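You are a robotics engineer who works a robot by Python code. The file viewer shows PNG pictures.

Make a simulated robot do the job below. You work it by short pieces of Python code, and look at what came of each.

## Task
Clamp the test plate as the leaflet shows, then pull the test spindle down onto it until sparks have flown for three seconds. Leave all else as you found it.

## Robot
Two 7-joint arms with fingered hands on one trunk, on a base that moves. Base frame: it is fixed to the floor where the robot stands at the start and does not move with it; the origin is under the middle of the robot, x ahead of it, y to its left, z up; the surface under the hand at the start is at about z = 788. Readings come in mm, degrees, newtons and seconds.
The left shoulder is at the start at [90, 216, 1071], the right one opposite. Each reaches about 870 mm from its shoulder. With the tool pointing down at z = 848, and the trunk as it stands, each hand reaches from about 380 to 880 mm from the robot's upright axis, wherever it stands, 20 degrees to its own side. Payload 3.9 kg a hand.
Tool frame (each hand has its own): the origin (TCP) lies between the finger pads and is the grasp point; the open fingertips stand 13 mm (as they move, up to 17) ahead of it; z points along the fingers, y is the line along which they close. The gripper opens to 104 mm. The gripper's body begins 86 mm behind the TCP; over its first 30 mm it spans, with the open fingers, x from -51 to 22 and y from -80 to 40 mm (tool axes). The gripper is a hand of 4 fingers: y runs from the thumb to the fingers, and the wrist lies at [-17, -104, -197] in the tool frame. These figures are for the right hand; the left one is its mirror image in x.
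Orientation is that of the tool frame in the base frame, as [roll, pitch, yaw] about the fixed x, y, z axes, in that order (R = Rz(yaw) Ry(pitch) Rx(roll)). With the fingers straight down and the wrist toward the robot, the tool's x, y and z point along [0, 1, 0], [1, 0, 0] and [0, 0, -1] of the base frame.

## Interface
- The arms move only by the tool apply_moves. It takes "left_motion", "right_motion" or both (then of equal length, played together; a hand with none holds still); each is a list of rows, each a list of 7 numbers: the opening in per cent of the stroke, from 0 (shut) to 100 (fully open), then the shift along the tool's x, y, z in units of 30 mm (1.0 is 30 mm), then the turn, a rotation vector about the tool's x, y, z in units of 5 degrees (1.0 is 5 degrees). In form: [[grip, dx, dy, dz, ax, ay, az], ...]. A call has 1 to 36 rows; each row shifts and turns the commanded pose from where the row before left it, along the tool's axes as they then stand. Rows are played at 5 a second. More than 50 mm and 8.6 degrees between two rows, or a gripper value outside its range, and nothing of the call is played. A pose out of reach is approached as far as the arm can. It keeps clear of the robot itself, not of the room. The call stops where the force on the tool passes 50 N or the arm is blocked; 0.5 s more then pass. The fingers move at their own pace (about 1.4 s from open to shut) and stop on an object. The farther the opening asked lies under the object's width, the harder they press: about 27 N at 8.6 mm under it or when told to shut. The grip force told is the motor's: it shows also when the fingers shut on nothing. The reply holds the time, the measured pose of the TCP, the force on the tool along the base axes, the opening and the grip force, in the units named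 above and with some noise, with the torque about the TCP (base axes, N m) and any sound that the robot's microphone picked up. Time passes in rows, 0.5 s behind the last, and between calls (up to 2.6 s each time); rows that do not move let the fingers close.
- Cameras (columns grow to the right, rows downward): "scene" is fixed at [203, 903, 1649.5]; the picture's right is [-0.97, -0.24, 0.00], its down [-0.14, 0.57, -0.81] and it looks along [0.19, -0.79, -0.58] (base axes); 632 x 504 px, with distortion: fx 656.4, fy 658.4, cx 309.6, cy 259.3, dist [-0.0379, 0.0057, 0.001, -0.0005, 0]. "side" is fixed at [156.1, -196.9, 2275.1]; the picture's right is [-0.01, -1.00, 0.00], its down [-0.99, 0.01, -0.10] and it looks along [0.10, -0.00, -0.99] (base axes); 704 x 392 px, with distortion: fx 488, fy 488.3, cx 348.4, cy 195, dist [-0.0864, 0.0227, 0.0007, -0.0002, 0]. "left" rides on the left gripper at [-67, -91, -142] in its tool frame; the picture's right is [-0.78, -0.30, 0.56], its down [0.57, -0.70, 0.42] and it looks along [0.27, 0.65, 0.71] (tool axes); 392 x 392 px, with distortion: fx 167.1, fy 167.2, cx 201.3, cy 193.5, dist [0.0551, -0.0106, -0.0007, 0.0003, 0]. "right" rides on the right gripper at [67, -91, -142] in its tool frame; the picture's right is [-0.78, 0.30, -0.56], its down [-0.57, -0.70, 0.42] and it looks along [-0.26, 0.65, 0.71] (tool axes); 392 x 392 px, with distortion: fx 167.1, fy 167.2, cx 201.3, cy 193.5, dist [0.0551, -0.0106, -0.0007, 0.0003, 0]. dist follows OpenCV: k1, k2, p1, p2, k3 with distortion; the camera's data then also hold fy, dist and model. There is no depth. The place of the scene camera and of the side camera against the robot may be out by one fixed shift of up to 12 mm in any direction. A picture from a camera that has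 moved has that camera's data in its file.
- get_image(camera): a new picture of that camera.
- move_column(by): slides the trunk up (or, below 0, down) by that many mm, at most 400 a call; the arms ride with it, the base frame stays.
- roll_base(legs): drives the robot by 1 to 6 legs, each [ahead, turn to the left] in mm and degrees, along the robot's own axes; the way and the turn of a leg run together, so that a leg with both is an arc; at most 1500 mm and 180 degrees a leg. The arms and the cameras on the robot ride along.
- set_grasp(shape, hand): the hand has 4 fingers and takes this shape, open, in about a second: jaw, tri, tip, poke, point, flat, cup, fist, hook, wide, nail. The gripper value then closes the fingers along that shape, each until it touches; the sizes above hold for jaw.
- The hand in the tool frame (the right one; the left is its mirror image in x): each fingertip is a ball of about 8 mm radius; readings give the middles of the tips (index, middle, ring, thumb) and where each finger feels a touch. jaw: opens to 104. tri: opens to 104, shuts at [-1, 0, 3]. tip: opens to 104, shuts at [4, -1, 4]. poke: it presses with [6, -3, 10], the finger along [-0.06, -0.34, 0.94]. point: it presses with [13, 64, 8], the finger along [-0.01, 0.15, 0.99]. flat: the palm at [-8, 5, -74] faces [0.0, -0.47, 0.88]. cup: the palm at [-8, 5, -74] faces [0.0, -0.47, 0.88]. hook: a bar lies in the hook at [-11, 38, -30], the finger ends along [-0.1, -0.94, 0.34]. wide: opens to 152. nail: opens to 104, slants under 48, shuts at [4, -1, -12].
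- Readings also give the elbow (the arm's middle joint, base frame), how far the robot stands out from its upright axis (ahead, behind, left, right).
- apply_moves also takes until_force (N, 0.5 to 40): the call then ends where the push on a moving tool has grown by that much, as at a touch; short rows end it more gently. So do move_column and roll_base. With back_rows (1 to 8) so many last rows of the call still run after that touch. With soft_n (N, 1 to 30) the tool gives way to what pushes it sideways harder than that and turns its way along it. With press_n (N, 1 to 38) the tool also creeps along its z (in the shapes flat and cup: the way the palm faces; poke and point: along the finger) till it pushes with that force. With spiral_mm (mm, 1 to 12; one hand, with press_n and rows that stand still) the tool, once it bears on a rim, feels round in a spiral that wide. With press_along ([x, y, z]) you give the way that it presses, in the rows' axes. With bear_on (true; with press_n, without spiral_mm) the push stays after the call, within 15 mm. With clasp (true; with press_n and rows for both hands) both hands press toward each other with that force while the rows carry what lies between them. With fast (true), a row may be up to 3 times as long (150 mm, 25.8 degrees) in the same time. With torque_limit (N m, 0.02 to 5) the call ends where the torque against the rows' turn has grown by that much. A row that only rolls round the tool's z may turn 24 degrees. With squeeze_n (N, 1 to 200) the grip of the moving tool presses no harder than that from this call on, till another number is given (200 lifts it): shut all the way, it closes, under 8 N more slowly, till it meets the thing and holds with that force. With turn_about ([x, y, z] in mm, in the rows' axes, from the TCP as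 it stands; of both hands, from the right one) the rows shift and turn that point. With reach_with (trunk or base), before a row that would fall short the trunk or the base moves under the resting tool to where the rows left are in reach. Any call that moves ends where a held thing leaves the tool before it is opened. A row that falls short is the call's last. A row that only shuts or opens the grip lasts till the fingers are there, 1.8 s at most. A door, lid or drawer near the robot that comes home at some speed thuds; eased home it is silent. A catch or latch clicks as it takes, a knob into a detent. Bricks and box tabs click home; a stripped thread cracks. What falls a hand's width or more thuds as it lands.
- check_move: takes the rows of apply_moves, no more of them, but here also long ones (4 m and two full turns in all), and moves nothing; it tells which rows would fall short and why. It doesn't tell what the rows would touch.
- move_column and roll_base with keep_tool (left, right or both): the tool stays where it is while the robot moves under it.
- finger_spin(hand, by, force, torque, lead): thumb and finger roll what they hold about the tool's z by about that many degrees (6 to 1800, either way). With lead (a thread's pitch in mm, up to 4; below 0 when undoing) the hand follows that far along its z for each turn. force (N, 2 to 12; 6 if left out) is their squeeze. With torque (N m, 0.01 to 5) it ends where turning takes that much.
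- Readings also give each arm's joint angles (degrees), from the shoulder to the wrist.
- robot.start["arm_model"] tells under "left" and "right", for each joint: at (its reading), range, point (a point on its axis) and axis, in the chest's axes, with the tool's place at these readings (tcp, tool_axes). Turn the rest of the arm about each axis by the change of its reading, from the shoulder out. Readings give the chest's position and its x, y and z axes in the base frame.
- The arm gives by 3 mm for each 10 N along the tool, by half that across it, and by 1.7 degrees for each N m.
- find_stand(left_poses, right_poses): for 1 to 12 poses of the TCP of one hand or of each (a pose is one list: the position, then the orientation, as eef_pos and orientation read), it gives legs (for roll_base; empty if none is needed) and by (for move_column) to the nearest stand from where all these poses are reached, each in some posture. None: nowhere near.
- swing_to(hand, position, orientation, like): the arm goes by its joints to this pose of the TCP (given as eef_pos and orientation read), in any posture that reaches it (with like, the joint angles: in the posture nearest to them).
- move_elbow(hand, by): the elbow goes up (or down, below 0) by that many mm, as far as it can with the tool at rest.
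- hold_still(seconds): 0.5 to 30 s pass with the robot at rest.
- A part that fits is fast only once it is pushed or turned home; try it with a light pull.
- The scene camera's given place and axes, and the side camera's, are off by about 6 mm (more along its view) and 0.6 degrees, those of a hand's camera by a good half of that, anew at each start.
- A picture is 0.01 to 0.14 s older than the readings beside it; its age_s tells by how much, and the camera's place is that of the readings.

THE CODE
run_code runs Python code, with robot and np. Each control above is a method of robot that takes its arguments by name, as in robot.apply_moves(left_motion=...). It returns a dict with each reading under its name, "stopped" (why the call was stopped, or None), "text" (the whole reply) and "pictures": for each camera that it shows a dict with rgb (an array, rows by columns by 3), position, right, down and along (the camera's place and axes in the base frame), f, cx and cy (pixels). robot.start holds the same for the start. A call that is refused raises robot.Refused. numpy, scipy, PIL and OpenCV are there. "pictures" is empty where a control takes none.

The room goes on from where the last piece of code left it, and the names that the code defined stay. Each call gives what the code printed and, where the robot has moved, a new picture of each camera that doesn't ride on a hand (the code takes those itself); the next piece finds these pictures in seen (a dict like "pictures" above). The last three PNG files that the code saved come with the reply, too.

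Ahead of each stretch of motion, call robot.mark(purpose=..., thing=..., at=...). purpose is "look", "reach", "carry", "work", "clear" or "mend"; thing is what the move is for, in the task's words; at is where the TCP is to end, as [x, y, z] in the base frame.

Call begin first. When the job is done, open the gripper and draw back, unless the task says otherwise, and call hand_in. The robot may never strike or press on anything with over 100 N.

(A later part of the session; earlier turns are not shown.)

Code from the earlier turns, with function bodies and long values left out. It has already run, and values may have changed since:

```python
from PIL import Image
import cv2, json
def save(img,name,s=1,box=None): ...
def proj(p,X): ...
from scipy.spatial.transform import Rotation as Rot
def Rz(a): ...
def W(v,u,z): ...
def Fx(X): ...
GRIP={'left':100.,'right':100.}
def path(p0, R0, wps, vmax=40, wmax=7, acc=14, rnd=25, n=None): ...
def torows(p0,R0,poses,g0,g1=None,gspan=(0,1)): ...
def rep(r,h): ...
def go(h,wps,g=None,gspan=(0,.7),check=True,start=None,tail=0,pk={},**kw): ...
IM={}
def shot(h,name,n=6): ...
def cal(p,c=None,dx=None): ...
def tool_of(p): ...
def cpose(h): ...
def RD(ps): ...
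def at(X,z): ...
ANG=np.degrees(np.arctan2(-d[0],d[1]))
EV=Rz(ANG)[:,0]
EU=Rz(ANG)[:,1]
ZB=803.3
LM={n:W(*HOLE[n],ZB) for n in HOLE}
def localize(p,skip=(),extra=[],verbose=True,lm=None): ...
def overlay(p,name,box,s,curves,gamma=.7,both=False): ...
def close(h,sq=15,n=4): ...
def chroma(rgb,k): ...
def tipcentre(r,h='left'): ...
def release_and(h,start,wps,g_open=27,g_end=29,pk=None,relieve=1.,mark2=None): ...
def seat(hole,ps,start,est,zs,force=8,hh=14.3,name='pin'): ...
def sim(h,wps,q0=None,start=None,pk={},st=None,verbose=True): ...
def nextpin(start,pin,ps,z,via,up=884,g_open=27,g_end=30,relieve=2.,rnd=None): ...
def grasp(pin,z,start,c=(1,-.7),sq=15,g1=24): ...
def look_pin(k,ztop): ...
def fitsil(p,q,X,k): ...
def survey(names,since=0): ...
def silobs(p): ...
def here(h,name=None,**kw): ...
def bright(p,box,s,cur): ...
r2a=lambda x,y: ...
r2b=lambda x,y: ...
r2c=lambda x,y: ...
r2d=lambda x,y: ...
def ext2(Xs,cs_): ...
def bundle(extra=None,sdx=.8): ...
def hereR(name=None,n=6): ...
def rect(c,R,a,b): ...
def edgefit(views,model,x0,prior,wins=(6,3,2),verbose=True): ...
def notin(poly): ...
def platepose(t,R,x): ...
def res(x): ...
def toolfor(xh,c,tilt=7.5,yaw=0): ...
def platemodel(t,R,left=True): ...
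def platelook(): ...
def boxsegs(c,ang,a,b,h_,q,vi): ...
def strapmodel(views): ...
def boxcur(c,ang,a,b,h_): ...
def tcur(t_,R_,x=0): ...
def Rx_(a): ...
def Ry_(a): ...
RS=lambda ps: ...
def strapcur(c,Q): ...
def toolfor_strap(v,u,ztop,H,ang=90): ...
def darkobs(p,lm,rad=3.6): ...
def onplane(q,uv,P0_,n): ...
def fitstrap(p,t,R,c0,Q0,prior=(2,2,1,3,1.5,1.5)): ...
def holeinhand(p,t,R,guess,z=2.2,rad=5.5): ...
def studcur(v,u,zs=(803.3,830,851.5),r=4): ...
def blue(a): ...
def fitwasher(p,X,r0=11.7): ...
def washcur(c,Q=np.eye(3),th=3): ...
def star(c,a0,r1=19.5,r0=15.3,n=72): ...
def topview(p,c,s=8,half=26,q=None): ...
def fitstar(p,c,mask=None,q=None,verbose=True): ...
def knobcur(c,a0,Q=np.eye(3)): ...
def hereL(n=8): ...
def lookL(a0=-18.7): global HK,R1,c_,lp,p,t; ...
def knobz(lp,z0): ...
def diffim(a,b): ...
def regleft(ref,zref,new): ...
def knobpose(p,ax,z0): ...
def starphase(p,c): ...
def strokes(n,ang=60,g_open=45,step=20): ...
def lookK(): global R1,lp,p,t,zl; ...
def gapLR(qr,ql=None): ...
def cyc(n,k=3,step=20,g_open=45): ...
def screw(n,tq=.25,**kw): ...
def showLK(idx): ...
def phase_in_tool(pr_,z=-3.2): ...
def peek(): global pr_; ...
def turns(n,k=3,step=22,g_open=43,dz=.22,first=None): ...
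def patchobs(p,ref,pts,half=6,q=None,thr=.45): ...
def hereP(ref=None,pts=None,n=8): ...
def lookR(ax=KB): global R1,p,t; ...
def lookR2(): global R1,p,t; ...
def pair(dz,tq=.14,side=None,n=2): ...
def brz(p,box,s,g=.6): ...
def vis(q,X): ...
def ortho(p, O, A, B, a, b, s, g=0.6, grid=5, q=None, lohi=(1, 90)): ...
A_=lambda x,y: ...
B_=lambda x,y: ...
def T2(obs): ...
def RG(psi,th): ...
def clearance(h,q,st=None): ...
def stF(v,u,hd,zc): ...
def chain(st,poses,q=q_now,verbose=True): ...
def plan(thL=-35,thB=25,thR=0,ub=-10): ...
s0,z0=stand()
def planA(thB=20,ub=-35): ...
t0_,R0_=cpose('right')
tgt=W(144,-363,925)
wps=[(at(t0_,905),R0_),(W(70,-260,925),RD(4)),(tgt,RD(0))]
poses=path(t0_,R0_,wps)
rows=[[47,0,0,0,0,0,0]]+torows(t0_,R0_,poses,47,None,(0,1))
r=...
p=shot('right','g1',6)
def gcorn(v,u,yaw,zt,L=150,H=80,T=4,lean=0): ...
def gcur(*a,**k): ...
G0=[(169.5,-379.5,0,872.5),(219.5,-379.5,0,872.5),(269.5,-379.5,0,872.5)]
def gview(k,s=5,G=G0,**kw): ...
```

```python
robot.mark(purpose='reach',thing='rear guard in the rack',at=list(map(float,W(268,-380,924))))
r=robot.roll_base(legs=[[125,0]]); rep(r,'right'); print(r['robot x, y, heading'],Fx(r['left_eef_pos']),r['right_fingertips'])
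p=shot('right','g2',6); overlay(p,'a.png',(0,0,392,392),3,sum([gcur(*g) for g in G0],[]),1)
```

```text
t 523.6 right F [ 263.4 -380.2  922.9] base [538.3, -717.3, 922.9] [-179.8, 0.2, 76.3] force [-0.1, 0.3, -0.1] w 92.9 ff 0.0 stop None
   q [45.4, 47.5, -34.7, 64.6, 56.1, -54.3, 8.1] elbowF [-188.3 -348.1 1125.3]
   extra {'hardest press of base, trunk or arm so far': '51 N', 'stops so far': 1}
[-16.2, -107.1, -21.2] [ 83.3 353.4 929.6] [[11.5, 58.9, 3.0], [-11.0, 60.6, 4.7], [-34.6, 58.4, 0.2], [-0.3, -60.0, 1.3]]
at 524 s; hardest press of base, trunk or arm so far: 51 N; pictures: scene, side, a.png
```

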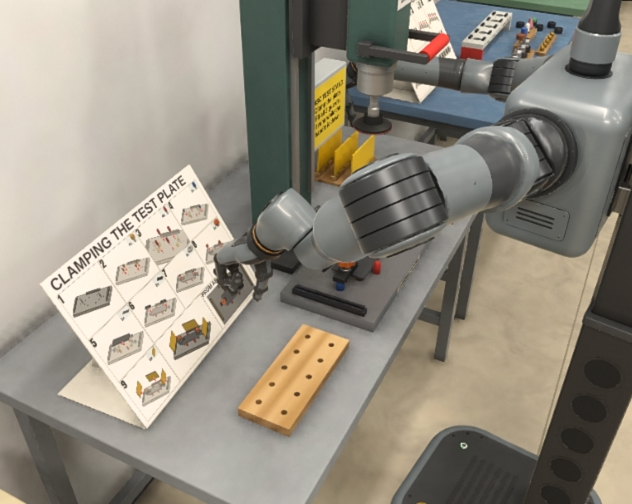

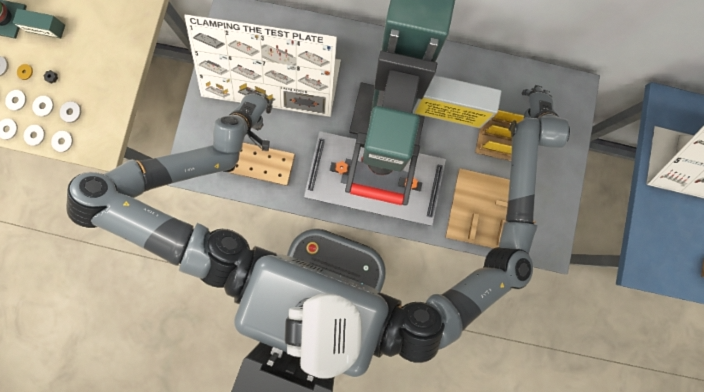

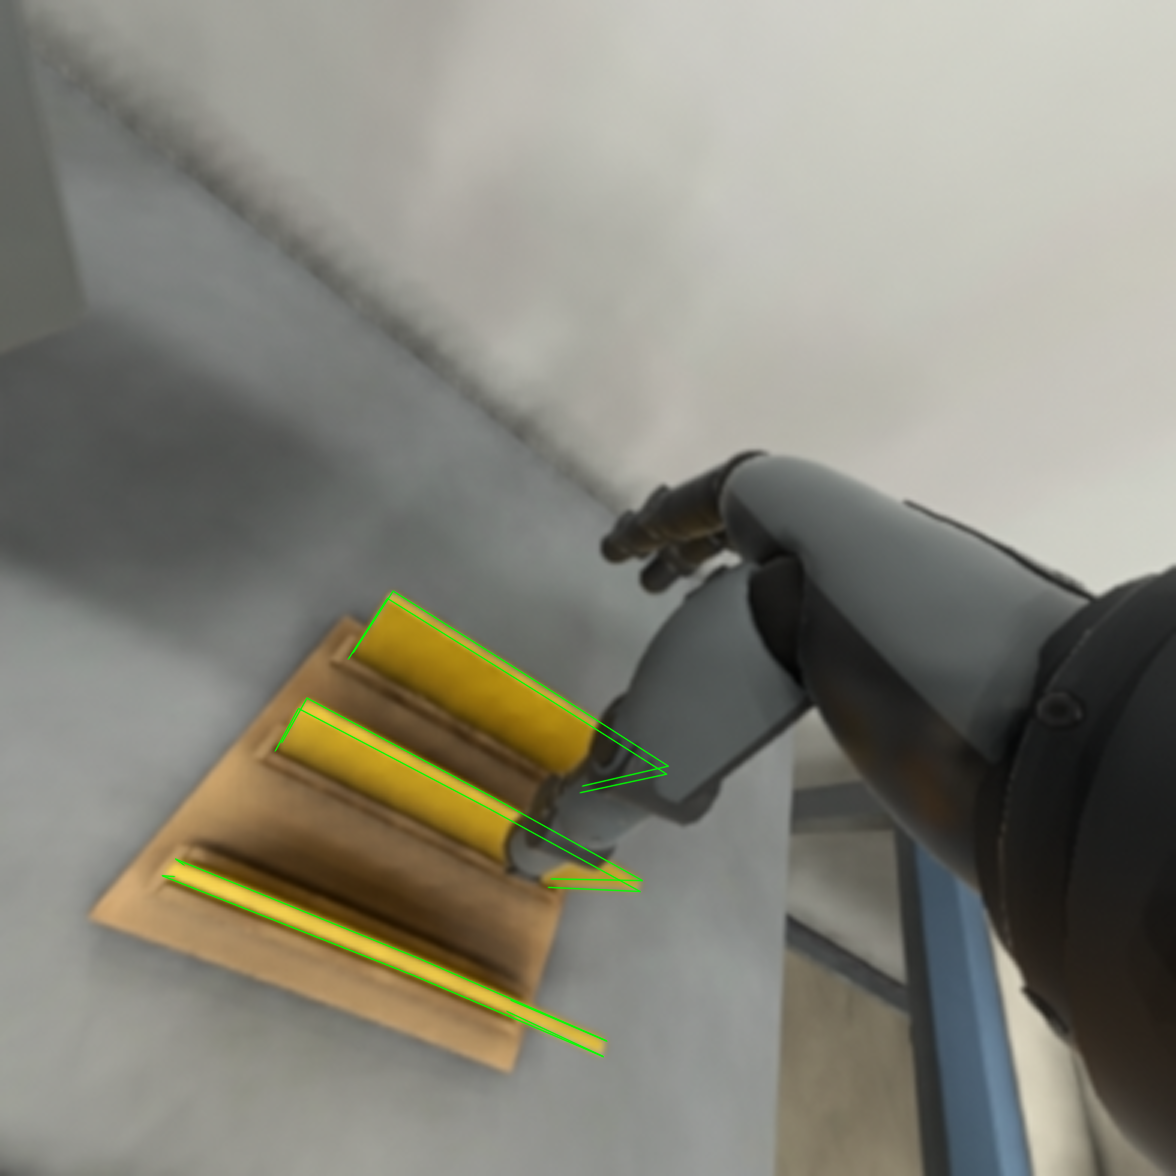

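```python
t0_,R0_=tool_of(p); tgt=W(270,-379.5,857)
poses=path(t0_,R0_,[(at(tgt,897),RD(0)),(tgt,RD(0))],vmax=9,acc=4,rnd=8); print([round(x[0][2]) for x in poses])
rows=torows(t0_,R0_,poses,100,22,(0,.2))
# hold the first rows high until the fingers have narrowed
rows=[[22,0,0,0,0,0,0]]+rows
for r_ in rows: r_[0]=22
robot.mark(purpose='reach',thing='rear guard in the rack',at=list(map(float,tgt)))
r=robot.apply_moves(right_motion=rows,until_force=6); GRIP['right']=22; rep(r,'right'); print(r['right_fingertips'],r['right_touch'] if 'right_touch' in r else '')
p=shot('right','g3',6); overlay(p,'a.png',(40,120,300,380),4,sum([gcur(*g) for g in G0],[]),1); print(Fx(tool_of(p)[0]))
```

```text
[921, 914, 907, 899, 890, 882, 874, 866, 860, 857]
t 529.1 right F [ 270.  -380.   857.5] base [544.7, -718.6, 857.5] [179.8, -0.1, 76.5] force [0.6, -0.2, -0.6] w 22.2 ff 0.0 stop None
   q [45.7, 41.0, -36.7, 52.9, 56.2, -46.2, 2.9] elbowF [-175.1 -319.7 1109.3]
   extra {"right joints allow a turn about the tool's z of": [70.0, -20.0], 'hardest press of base, trunk or arm so far': '51 N', 'stops so far': 1}
[[7.9, 18.8, 3.4], [-10.4, 19.4, 3.5], [-30.4, 20.4, 0.7], [0.3, -19.7, 3.2]] 
[ 269.9 -380.   856.2]
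at 529 s; hardest press of base, trunk or arm so far: 51 N; pictures: scene, side, a.png
```

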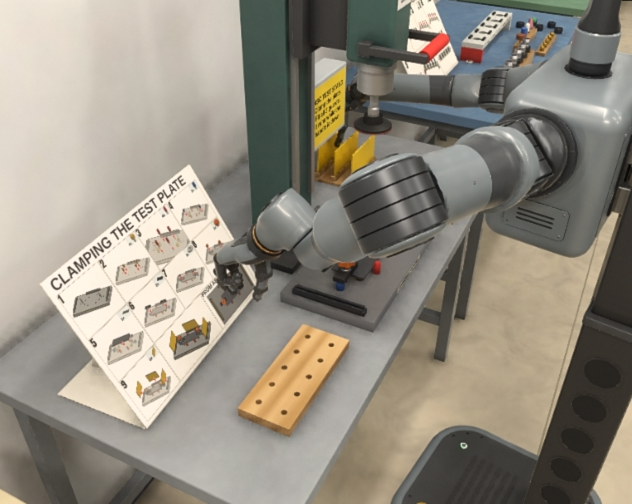

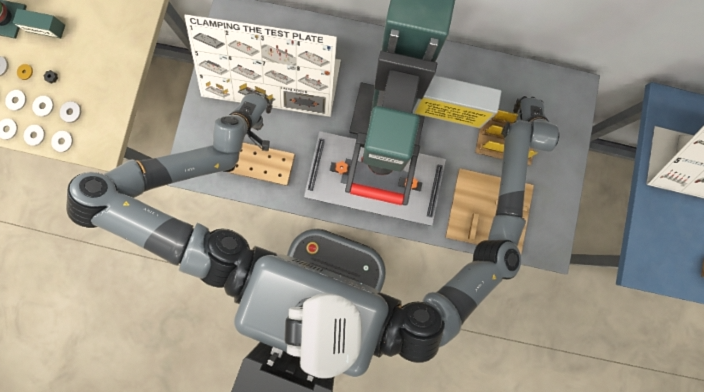

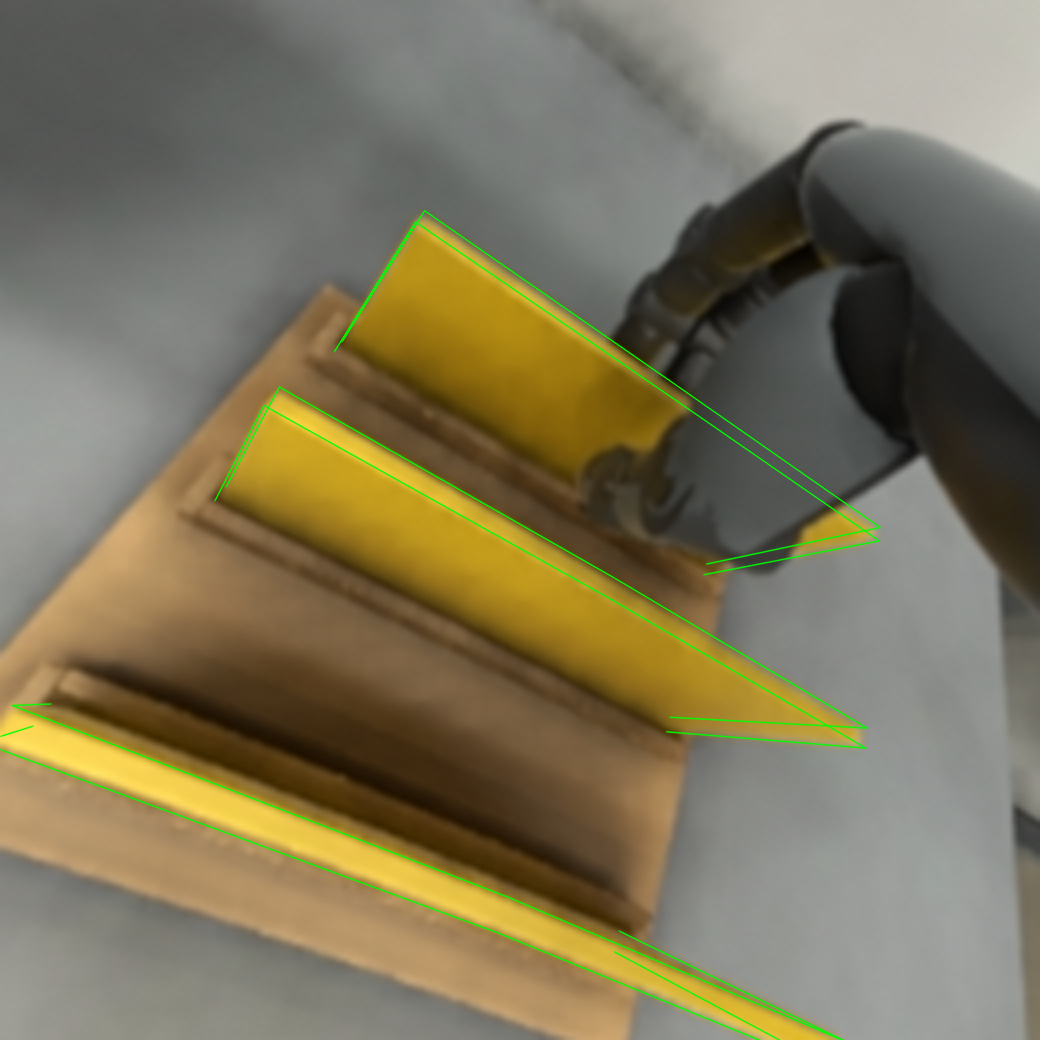

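```python
robot.mark(purpose='reach',thing='rear guard in the rack',at=list(map(float,tgt)))
r=robot.apply_moves(right_motion=[[0,0,0,0,0,0,0]],squeeze_n=20); GRIP['right']=0; rep(r,'right'); print(r['right_fingertips'],r.get('right_touch'),r['right_wrist_torque'])
p=shot('right','g4',6); overlay(p,'a.png',(40,120,300,380),4,sum([gcur(*g) for g in G0],[]),1); print(Fx(tool_of(p)[0]))
print(robot.get_image(camera='side')['text'])
```

```text
t 530.8 right F [ 270.2 -379.7  857.2] base [545.0, -718.4, 857.2] [179.8, -0.1, 76.6] force [0.0, -0.5, 0.3] w 0.0 ff 19.5 stop None
   q [45.8, 40.9, -36.7, 52.8, 56.3, -46.1, 2.7] elbowF [-172.  -319.5 1108.2]
   extra {'left_mean force': [0.01, -0.09, -0.06], 'right_mean force': [0.24, 0.12, 0.44], 'right_touch': [[7.1, 0.6, 3.3], [-11.2, 1.5, 3.8], [-30.0, 1.2, 0.6], [0.0, -3.4, 2.5]], "right joints allow a turn about the tool's z of": [70.0, -20.0], 'hardest press of base, trunk or arm so far': '51 N', 'stops so far': 1}
[[7.1, 7.8, 3.1], [-10.6, 7.0, 4.0], [-29.8, 6.7, 0.3], [0.0, -8.1, 3.2]] [[7.1, 0.6, 3.3], [-11.2, 1.5, 3.8], [-30.0, 1.2, 0.6], [0.0, -3.4, 2.5]] [-0.06, -0.02, 0.12]
[ 270.2 -379.8  856. ]
taken
at 531 s; hardest press of base, trunk or arm so far: 51 N; pictures: scene, side, a.png
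```

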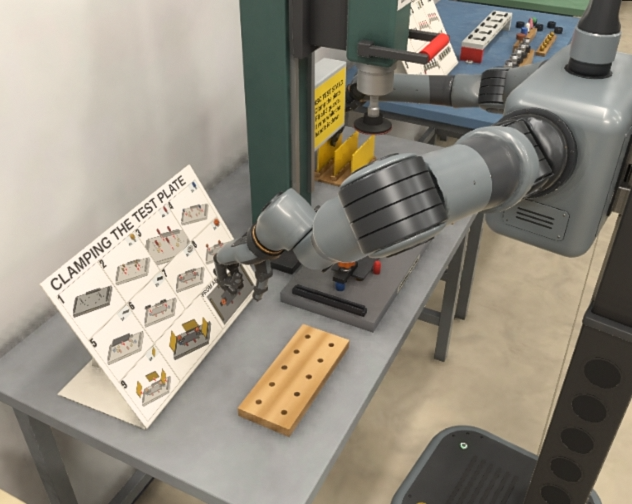

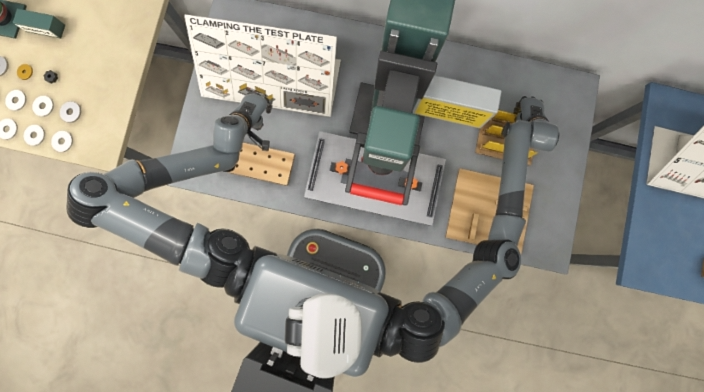

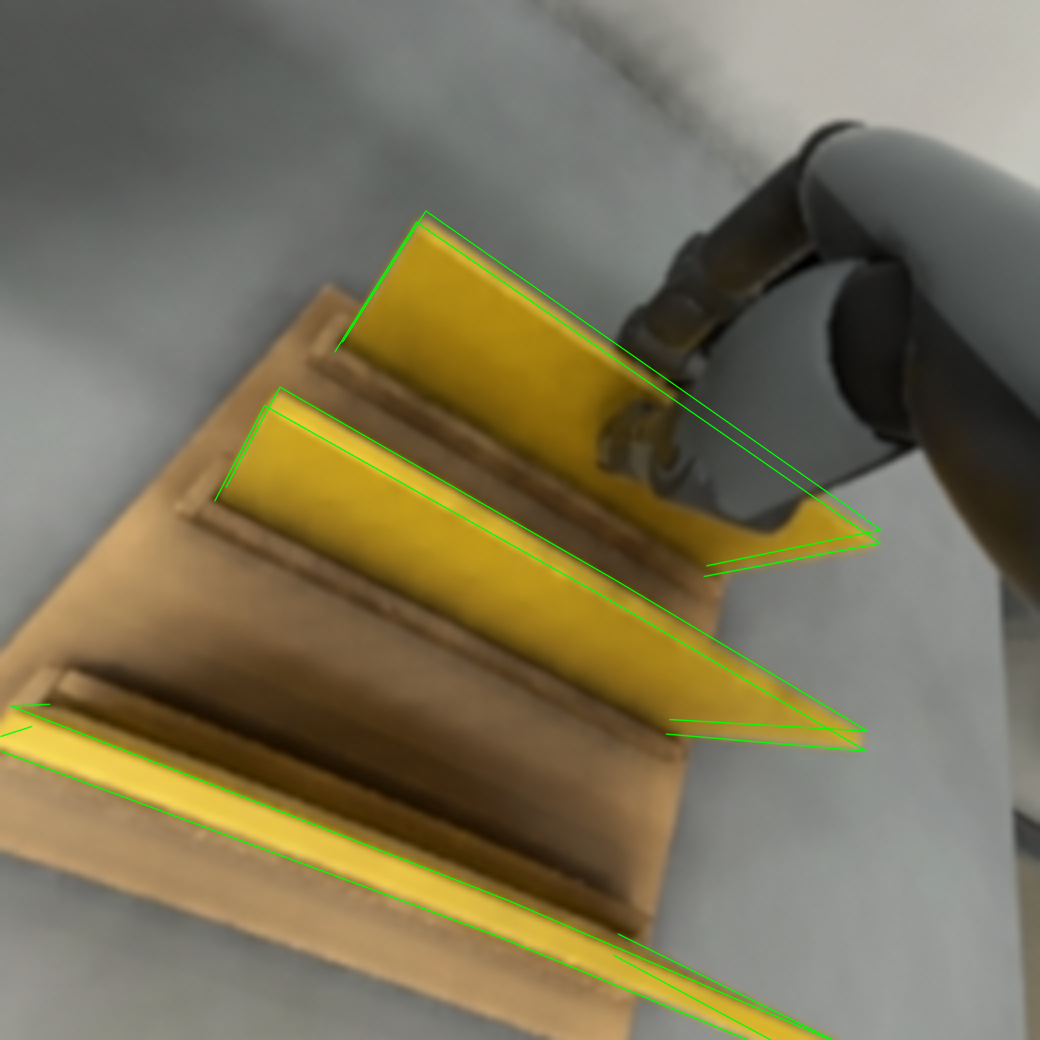

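```python
t0_,R0_=tool_of(p); tgt=W(270,-379.7,890)
robot.mark(purpose='carry',thing='first guard, to the right slot',at=list(map(float,W(0,-185,868))))
r=robot.apply_moves(right_motion=[[0,0,0,-4/30,0,0,0]]+[[0,0,0,-5/30,0,0,0]]*5,until_force=8); rep(r,'right'); print(r['right_fingertips'],r['right_wrist_torque'])
p=shot('right','g5',6); t1,R1=tool_of(p); print(Fx(t1))
overlay(p,'a.png',(40,120,300,380),4,gcur(269.5,-379.5,0,872.5+t1[2]-856.5)+gcur(*G0[1]),1)
```

```text
t 532.5 right F [ 271.3 -379.1  887.2] base [546.2, -718.0, 887.2] [179.8, 0.0, 76.4] force [0.3, -0.3, -1.1] w 0.0 ff 20.1 stop None
   q [45.5, 43.5, -35.4, 58.0, 55.6, -49.9, 5.3] elbowF [-180.  -332.1 1114.6]
   extra {'right_touch': [[7.9, 2.8, 4.6], [-10.9, 0.8, 2.9], [-29.1, -1.4, 0.1], [-1.2, -1.8, 3.0]], "right joints allow a turn about the tool's z of": [80.0, -20.0], 'hardest press of base, trunk or arm so far': '51 N', 'stops so far': 1}
[[7.4, 6.9, 3.8], [-11.2, 6.5, 5.0], [-29.8, 5.7, 0.5], [0.0, -8.1, 3.2]] [0.09, 0.03, 0.01]
[ 270.3 -378.7  888.3]
at 532 s; hardest press of base, trunk or arm so far: 51 N; pictures: scene, side, a.png
```

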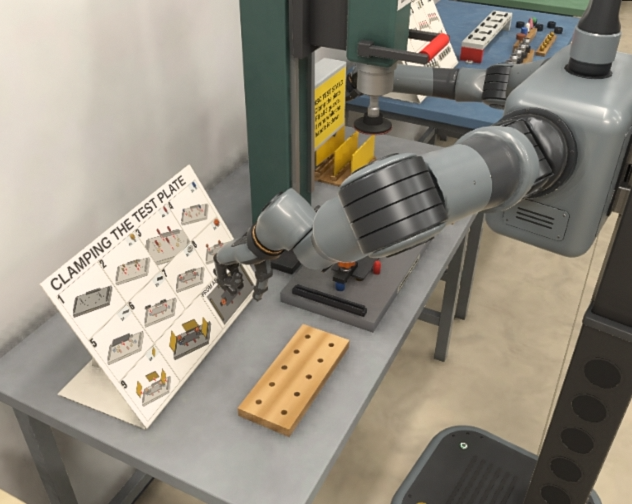

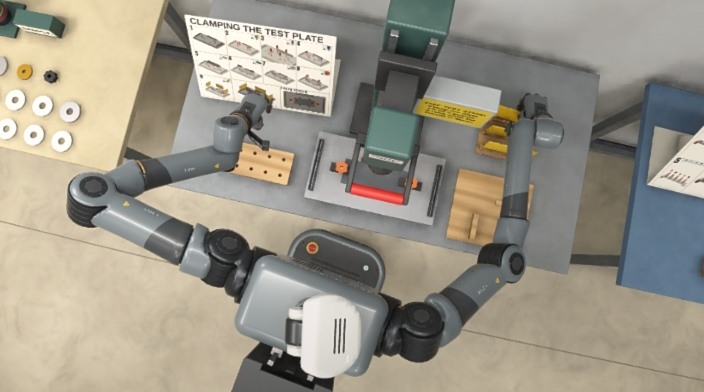

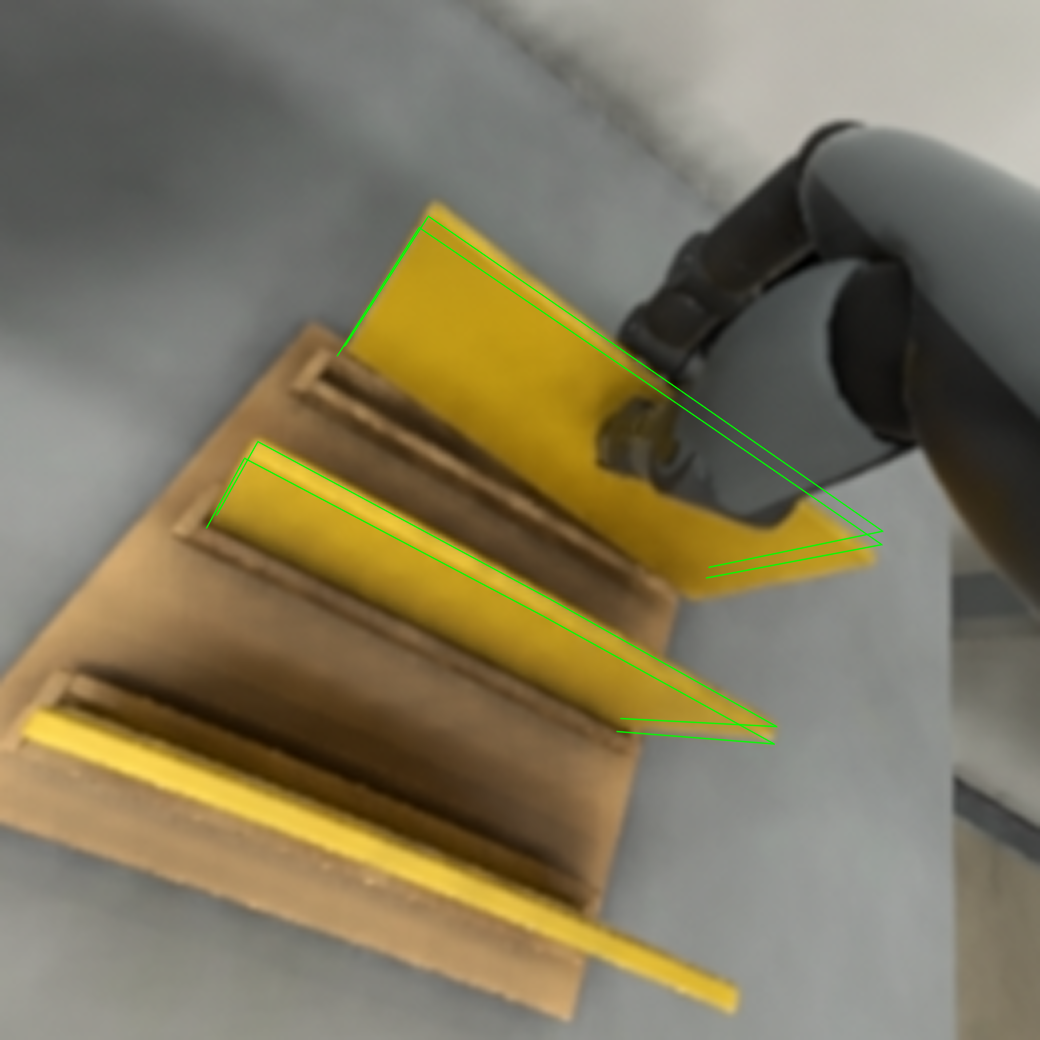

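```python
def toolcam(p):
    q=dict(cal(p)); t,R=tool_of(p); q['position']=R.T@(q['position']-t)
    for k in('right','down','along'): q[k]=R.T@q[k]
    return q
GL,GH,GT=150.,80.,4.
def gpts(x,H=None):
    # x: top-edge centre (3) and rotvec deg (3) in the tool frame; i along length, j across, k down
    Q=Rot.from_rotvec(np.radians(x[3:6])).as_matrix(); H=H or (x[6] if len(x)>6 else GH)
    return lambda i,j,k: np.array(x[:3])+Q@[i*GL/2,j*GT/2,k*H]
HANDPOLY=np.array([(186,232),(188,196),(214,168),(240,146),(392,146),(392,392),(330,392),(300,236),(262,238),(243,250),(232,256),(212,249)],np.float32)
def nothand(uv): return np.array([cv2.pointPolygonTest(HANDPOLY,(float(a),float(b)),True)<-1.5 for a,b in uv])
def ginhand(p,x0,prior=(3,1,3,4,4,5),wins=(7,4,2.5,2),name='a.png',box=(90,140,290,340),mask=nothand,extra=[]):
    q=toolcam(p); cam=q['position']
    def model(x):
        P_=gpts(x); Q=Rot.from_rotvec(np.radians(x[3:6])).as_matrix(); cx=(Q.T@(cam-x[:3]))[0]
        j=1 if cx>GL/2 else -1
        return [(P_(1,1,0),P_(-1,1,0),[0],40),(P_(1,j,0),P_(1,j,1),[0],16),(P_(1,-1,1),P_(-1,-1,1),[0],40),(P_(-1,-1,0),P_(-1,-1,1),[0],16)]
    x=edgefit([(p,q,mask)],model,np.array(x0,float),np.array(prior,float),wins)
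    if name:
        P_=gpts(x); pp=dict(p); pp['loc']=(q,)
        overlay(pp,name,box,6,[np.array([P_(1,j,0),P_(-1,j,0),P_(-1,j,1),P_(1,j,1),P_(1,j,0)]) for j in(-1,1)][:1]+[np.array([gpts(x)(1,-1,0),gpts(x)(1,1,0),gpts(x)(-1,1,0),gpts(x)(-1,-1,0)])]+extra,1)
    return x
xg=ginhand(p,[0,-.3,-15.5,0,0,4,80],prior=(3,.7,2,4,4,5,4),box=(110,150,290,300))
```

```text
fit [  0.63   0.24 -12.86   0.98  -1.23   5.46  84.86] sd [0.25 0.34 0.5  0.37 0.25 0.22 1.06] [(0, 0, 15, 0.01), (1, 0, 16, 0.02), (2, 0, 37, -0.02), (3, 0, 16, -0.02)]
at 532 s; hardest press of base, trunk or arm so far: 51 N; pictures: a.png
```

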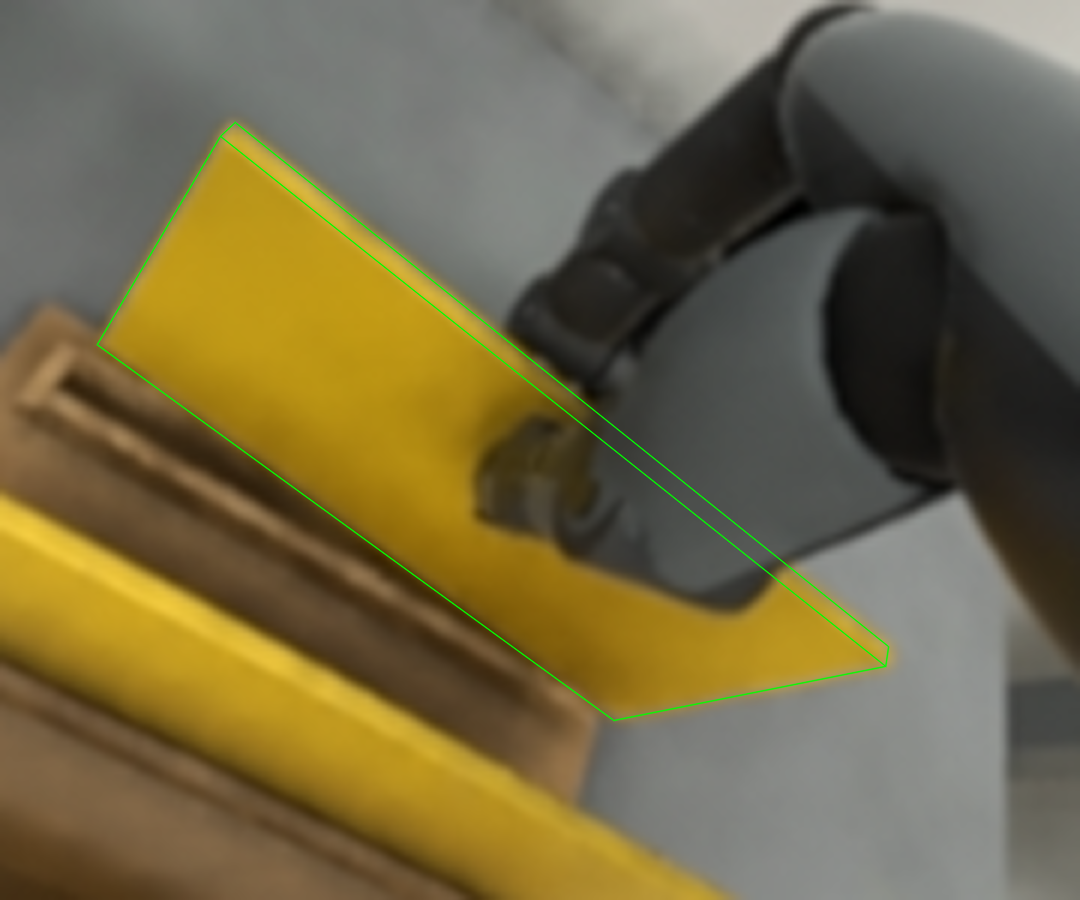

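```python
GL=148.7
xg=ginhand(p,[0.6,-.6,-14.5,1,-1,5.4,84],prior=(3,.3,2,4,4,5,2),name=None)
def toolfor(x,Bw,Rw):
    Q=Rot.from_rotvec(np.radians(x[3:6])).as_matrix(); R=Rw@Q.T; b=gpts(x)(0,0,1); return Bw-R@b,R
print(gpts(xg)(0,0,1))
tp,Rp=toolfor(xg,W(0,-184.7,830),RD(90)); print(Fx(tp))
t0_,R0_=cpose('right')
wps=[(W(268,-378,972),RD(0)),(W(120,-345,972),RG(20,0)),(at(tp,945)+EV*12-EU*20,RG(82,0)),(tp,Rp)]
sim('right',wps,start=(t0_,R0_))
robot.mark(purpose='carry',thing='first guard, to the right slot',at=list(map(float,tp)))
r=go('right',wps,start=(t0_,R0_),pk=dict(vmax=36,acc=10,rnd=[22,50,25]),tail=1)
print(r['right_fingertips'])
p=shot('right','g6',8); save(p,'a.png',3)
```

```text
fit [  1.2   -0.56 -13.96   0.99  -1.25   5.48  84.07] sd [0.24 0.22 0.36 0.3  0.24 0.19 0.89] [(0, 0, 15, 0.01), (1, 0, 16, 0.01), (2, 0, 36, -0.03), (3, 0, 16, 0.0)]
[-0.6 -2.1 70.1]
[   0.8 -183.8  900.1]
clear (34, 'sign') at [ 270.1 -378.6  895.8] end (92, 'sign') ikerr 0.0 min|q6| 51 maxdq 11 margin 27 [ 20.7  61.4 -27.  112.5  99.2 -79.8 -65.5]
t 537.1 right F [   1.2 -185.7  897.2] base [328.7, -466.9, 897.2] [179.1, -1.3, 172.0] force [0.3, 0.0, -1.4] w 0.0 ff 19.7 stop None
   q [20.1, 60.7, -26.3, 112.1, 98.5, -80.5, -65.8] elbowF [-306.2 -399.5 1107.9]
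   extra {'right_touch': [[8.1, 2.9, 4.3], [-11.2, 1.1, 4.4], [-29.6, -0.4, 0.1], [-1.3, -2.3, 3.0]], "right joints allow a turn about the tool's z of": [160.0, -140.0], 'hardest press of base, trunk or arm so far': '51 N', 'stops so far': 1}
[[7.4, 6.9, 3.8], [-11.2, 6.5, 5.0], [-29.8, 5.7, 0.5], [0.0, -8.1, 3.2]]
at 537 s; hardest press of base, trunk or arm so far: 51 N; pictures: scene, side, a.png
```

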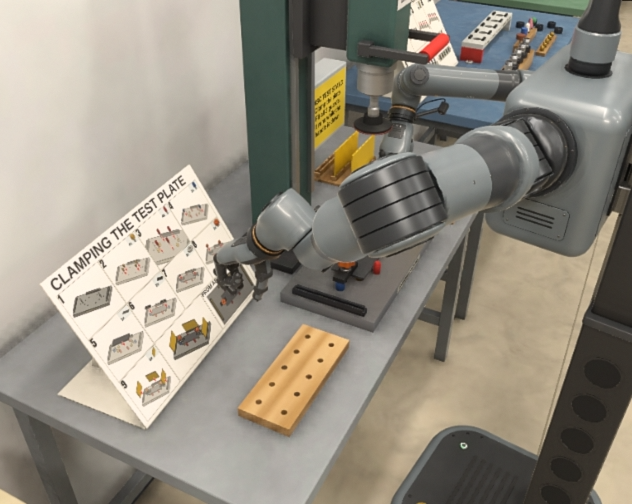

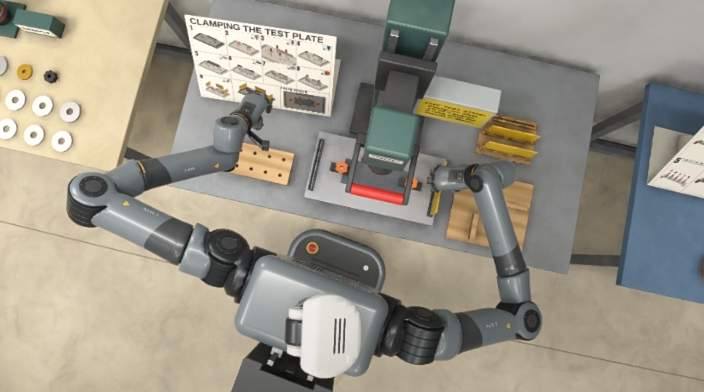

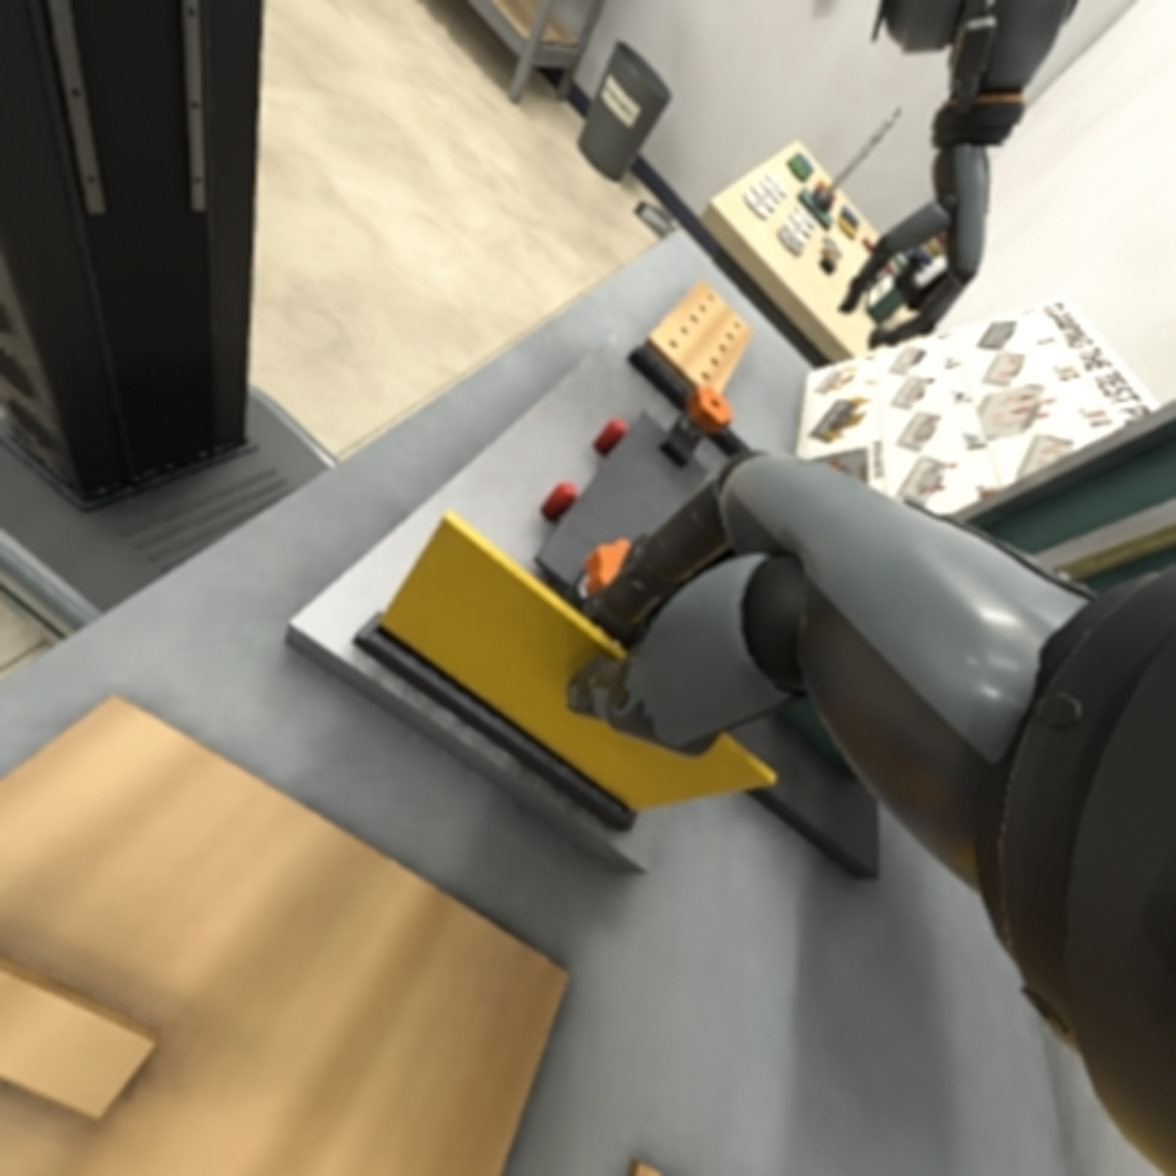

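```python
def railF(side):
    # returns f(a,c,z): a along the rail, c across (outward +), world point
    if side=='R': return lambda a,c,z: W(a,-184.7-c,z)
    if side=='L': return lambda a,c,z: W(a,185.0+c,z)
    return lambda a,c,z: W(91+c,a,z)
def railcur(side):
    f=railF(side); L_=lambda pts:np.concatenate([np.linspace(f(*a),f(*b),12) for a,b in zip(pts[:-1],pts[1:])])
    o=[L_([(-80,-7.7,ZB),(80,-7.7,ZB),(80,7.7,ZB),(-80,7.7,ZB),(-80,-7.7,ZB)])]
    for s in(-1,1): o+= [L_([(-76,s*7.9,819),(76,s*7.9,819),(76,s*4.3,819),(-76,s*4.3,819),(-76,s*7.9,819)])]
    return o
basec=[rect(W(0,0,ZB),Rz(ANG),104.5,200)]
xg=ginhand(p,xg,prior=(3,.3,2,4,4,5,.5),name=None)
z,t1,R1=localize(p,skip=set(LM),extra=silobs(p))
Image.fromarray(bright(p,(85,160,235,300),6,railcur('R')+basec)).save('a.png')
Image.fromarray(np.vstack([bright(IM['x153'],(160,250,260,380),5,railcur('R')+basec)])).save('b.png')
uv=proj(IM['x100']['loc'][0],W(0,-185,810))[0]; print(uv)
Image.fromarray(bright(IM['x100'],(0,80,130,260),6,railcur('R')+basec)).save('c.png')
```

```text
fit [  0.33  -0.47 -14.7    1.29  -0.5    5.28  85.28] sd [0.24 0.26 0.41 0.36 0.26 0.18 1.07] [(0, 0, 8, 0.03), (1, 0, 15, 0.0), (2, 0, 40, -0.02), (3, 0, 16, -0.05)]
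loc ['s_pinLf', 's_pinRf'] dF [ 0.9 -0.5 -0.5] rot [-0.1  -0.01  0.02] rms px 0.20 TCP F [   1.  -186.8  897.8]
[95.4 59.8]
at 537 s; hardest press of base, trunk or arm so far: 51 N; pictures: a.png, b.png, c.png
```

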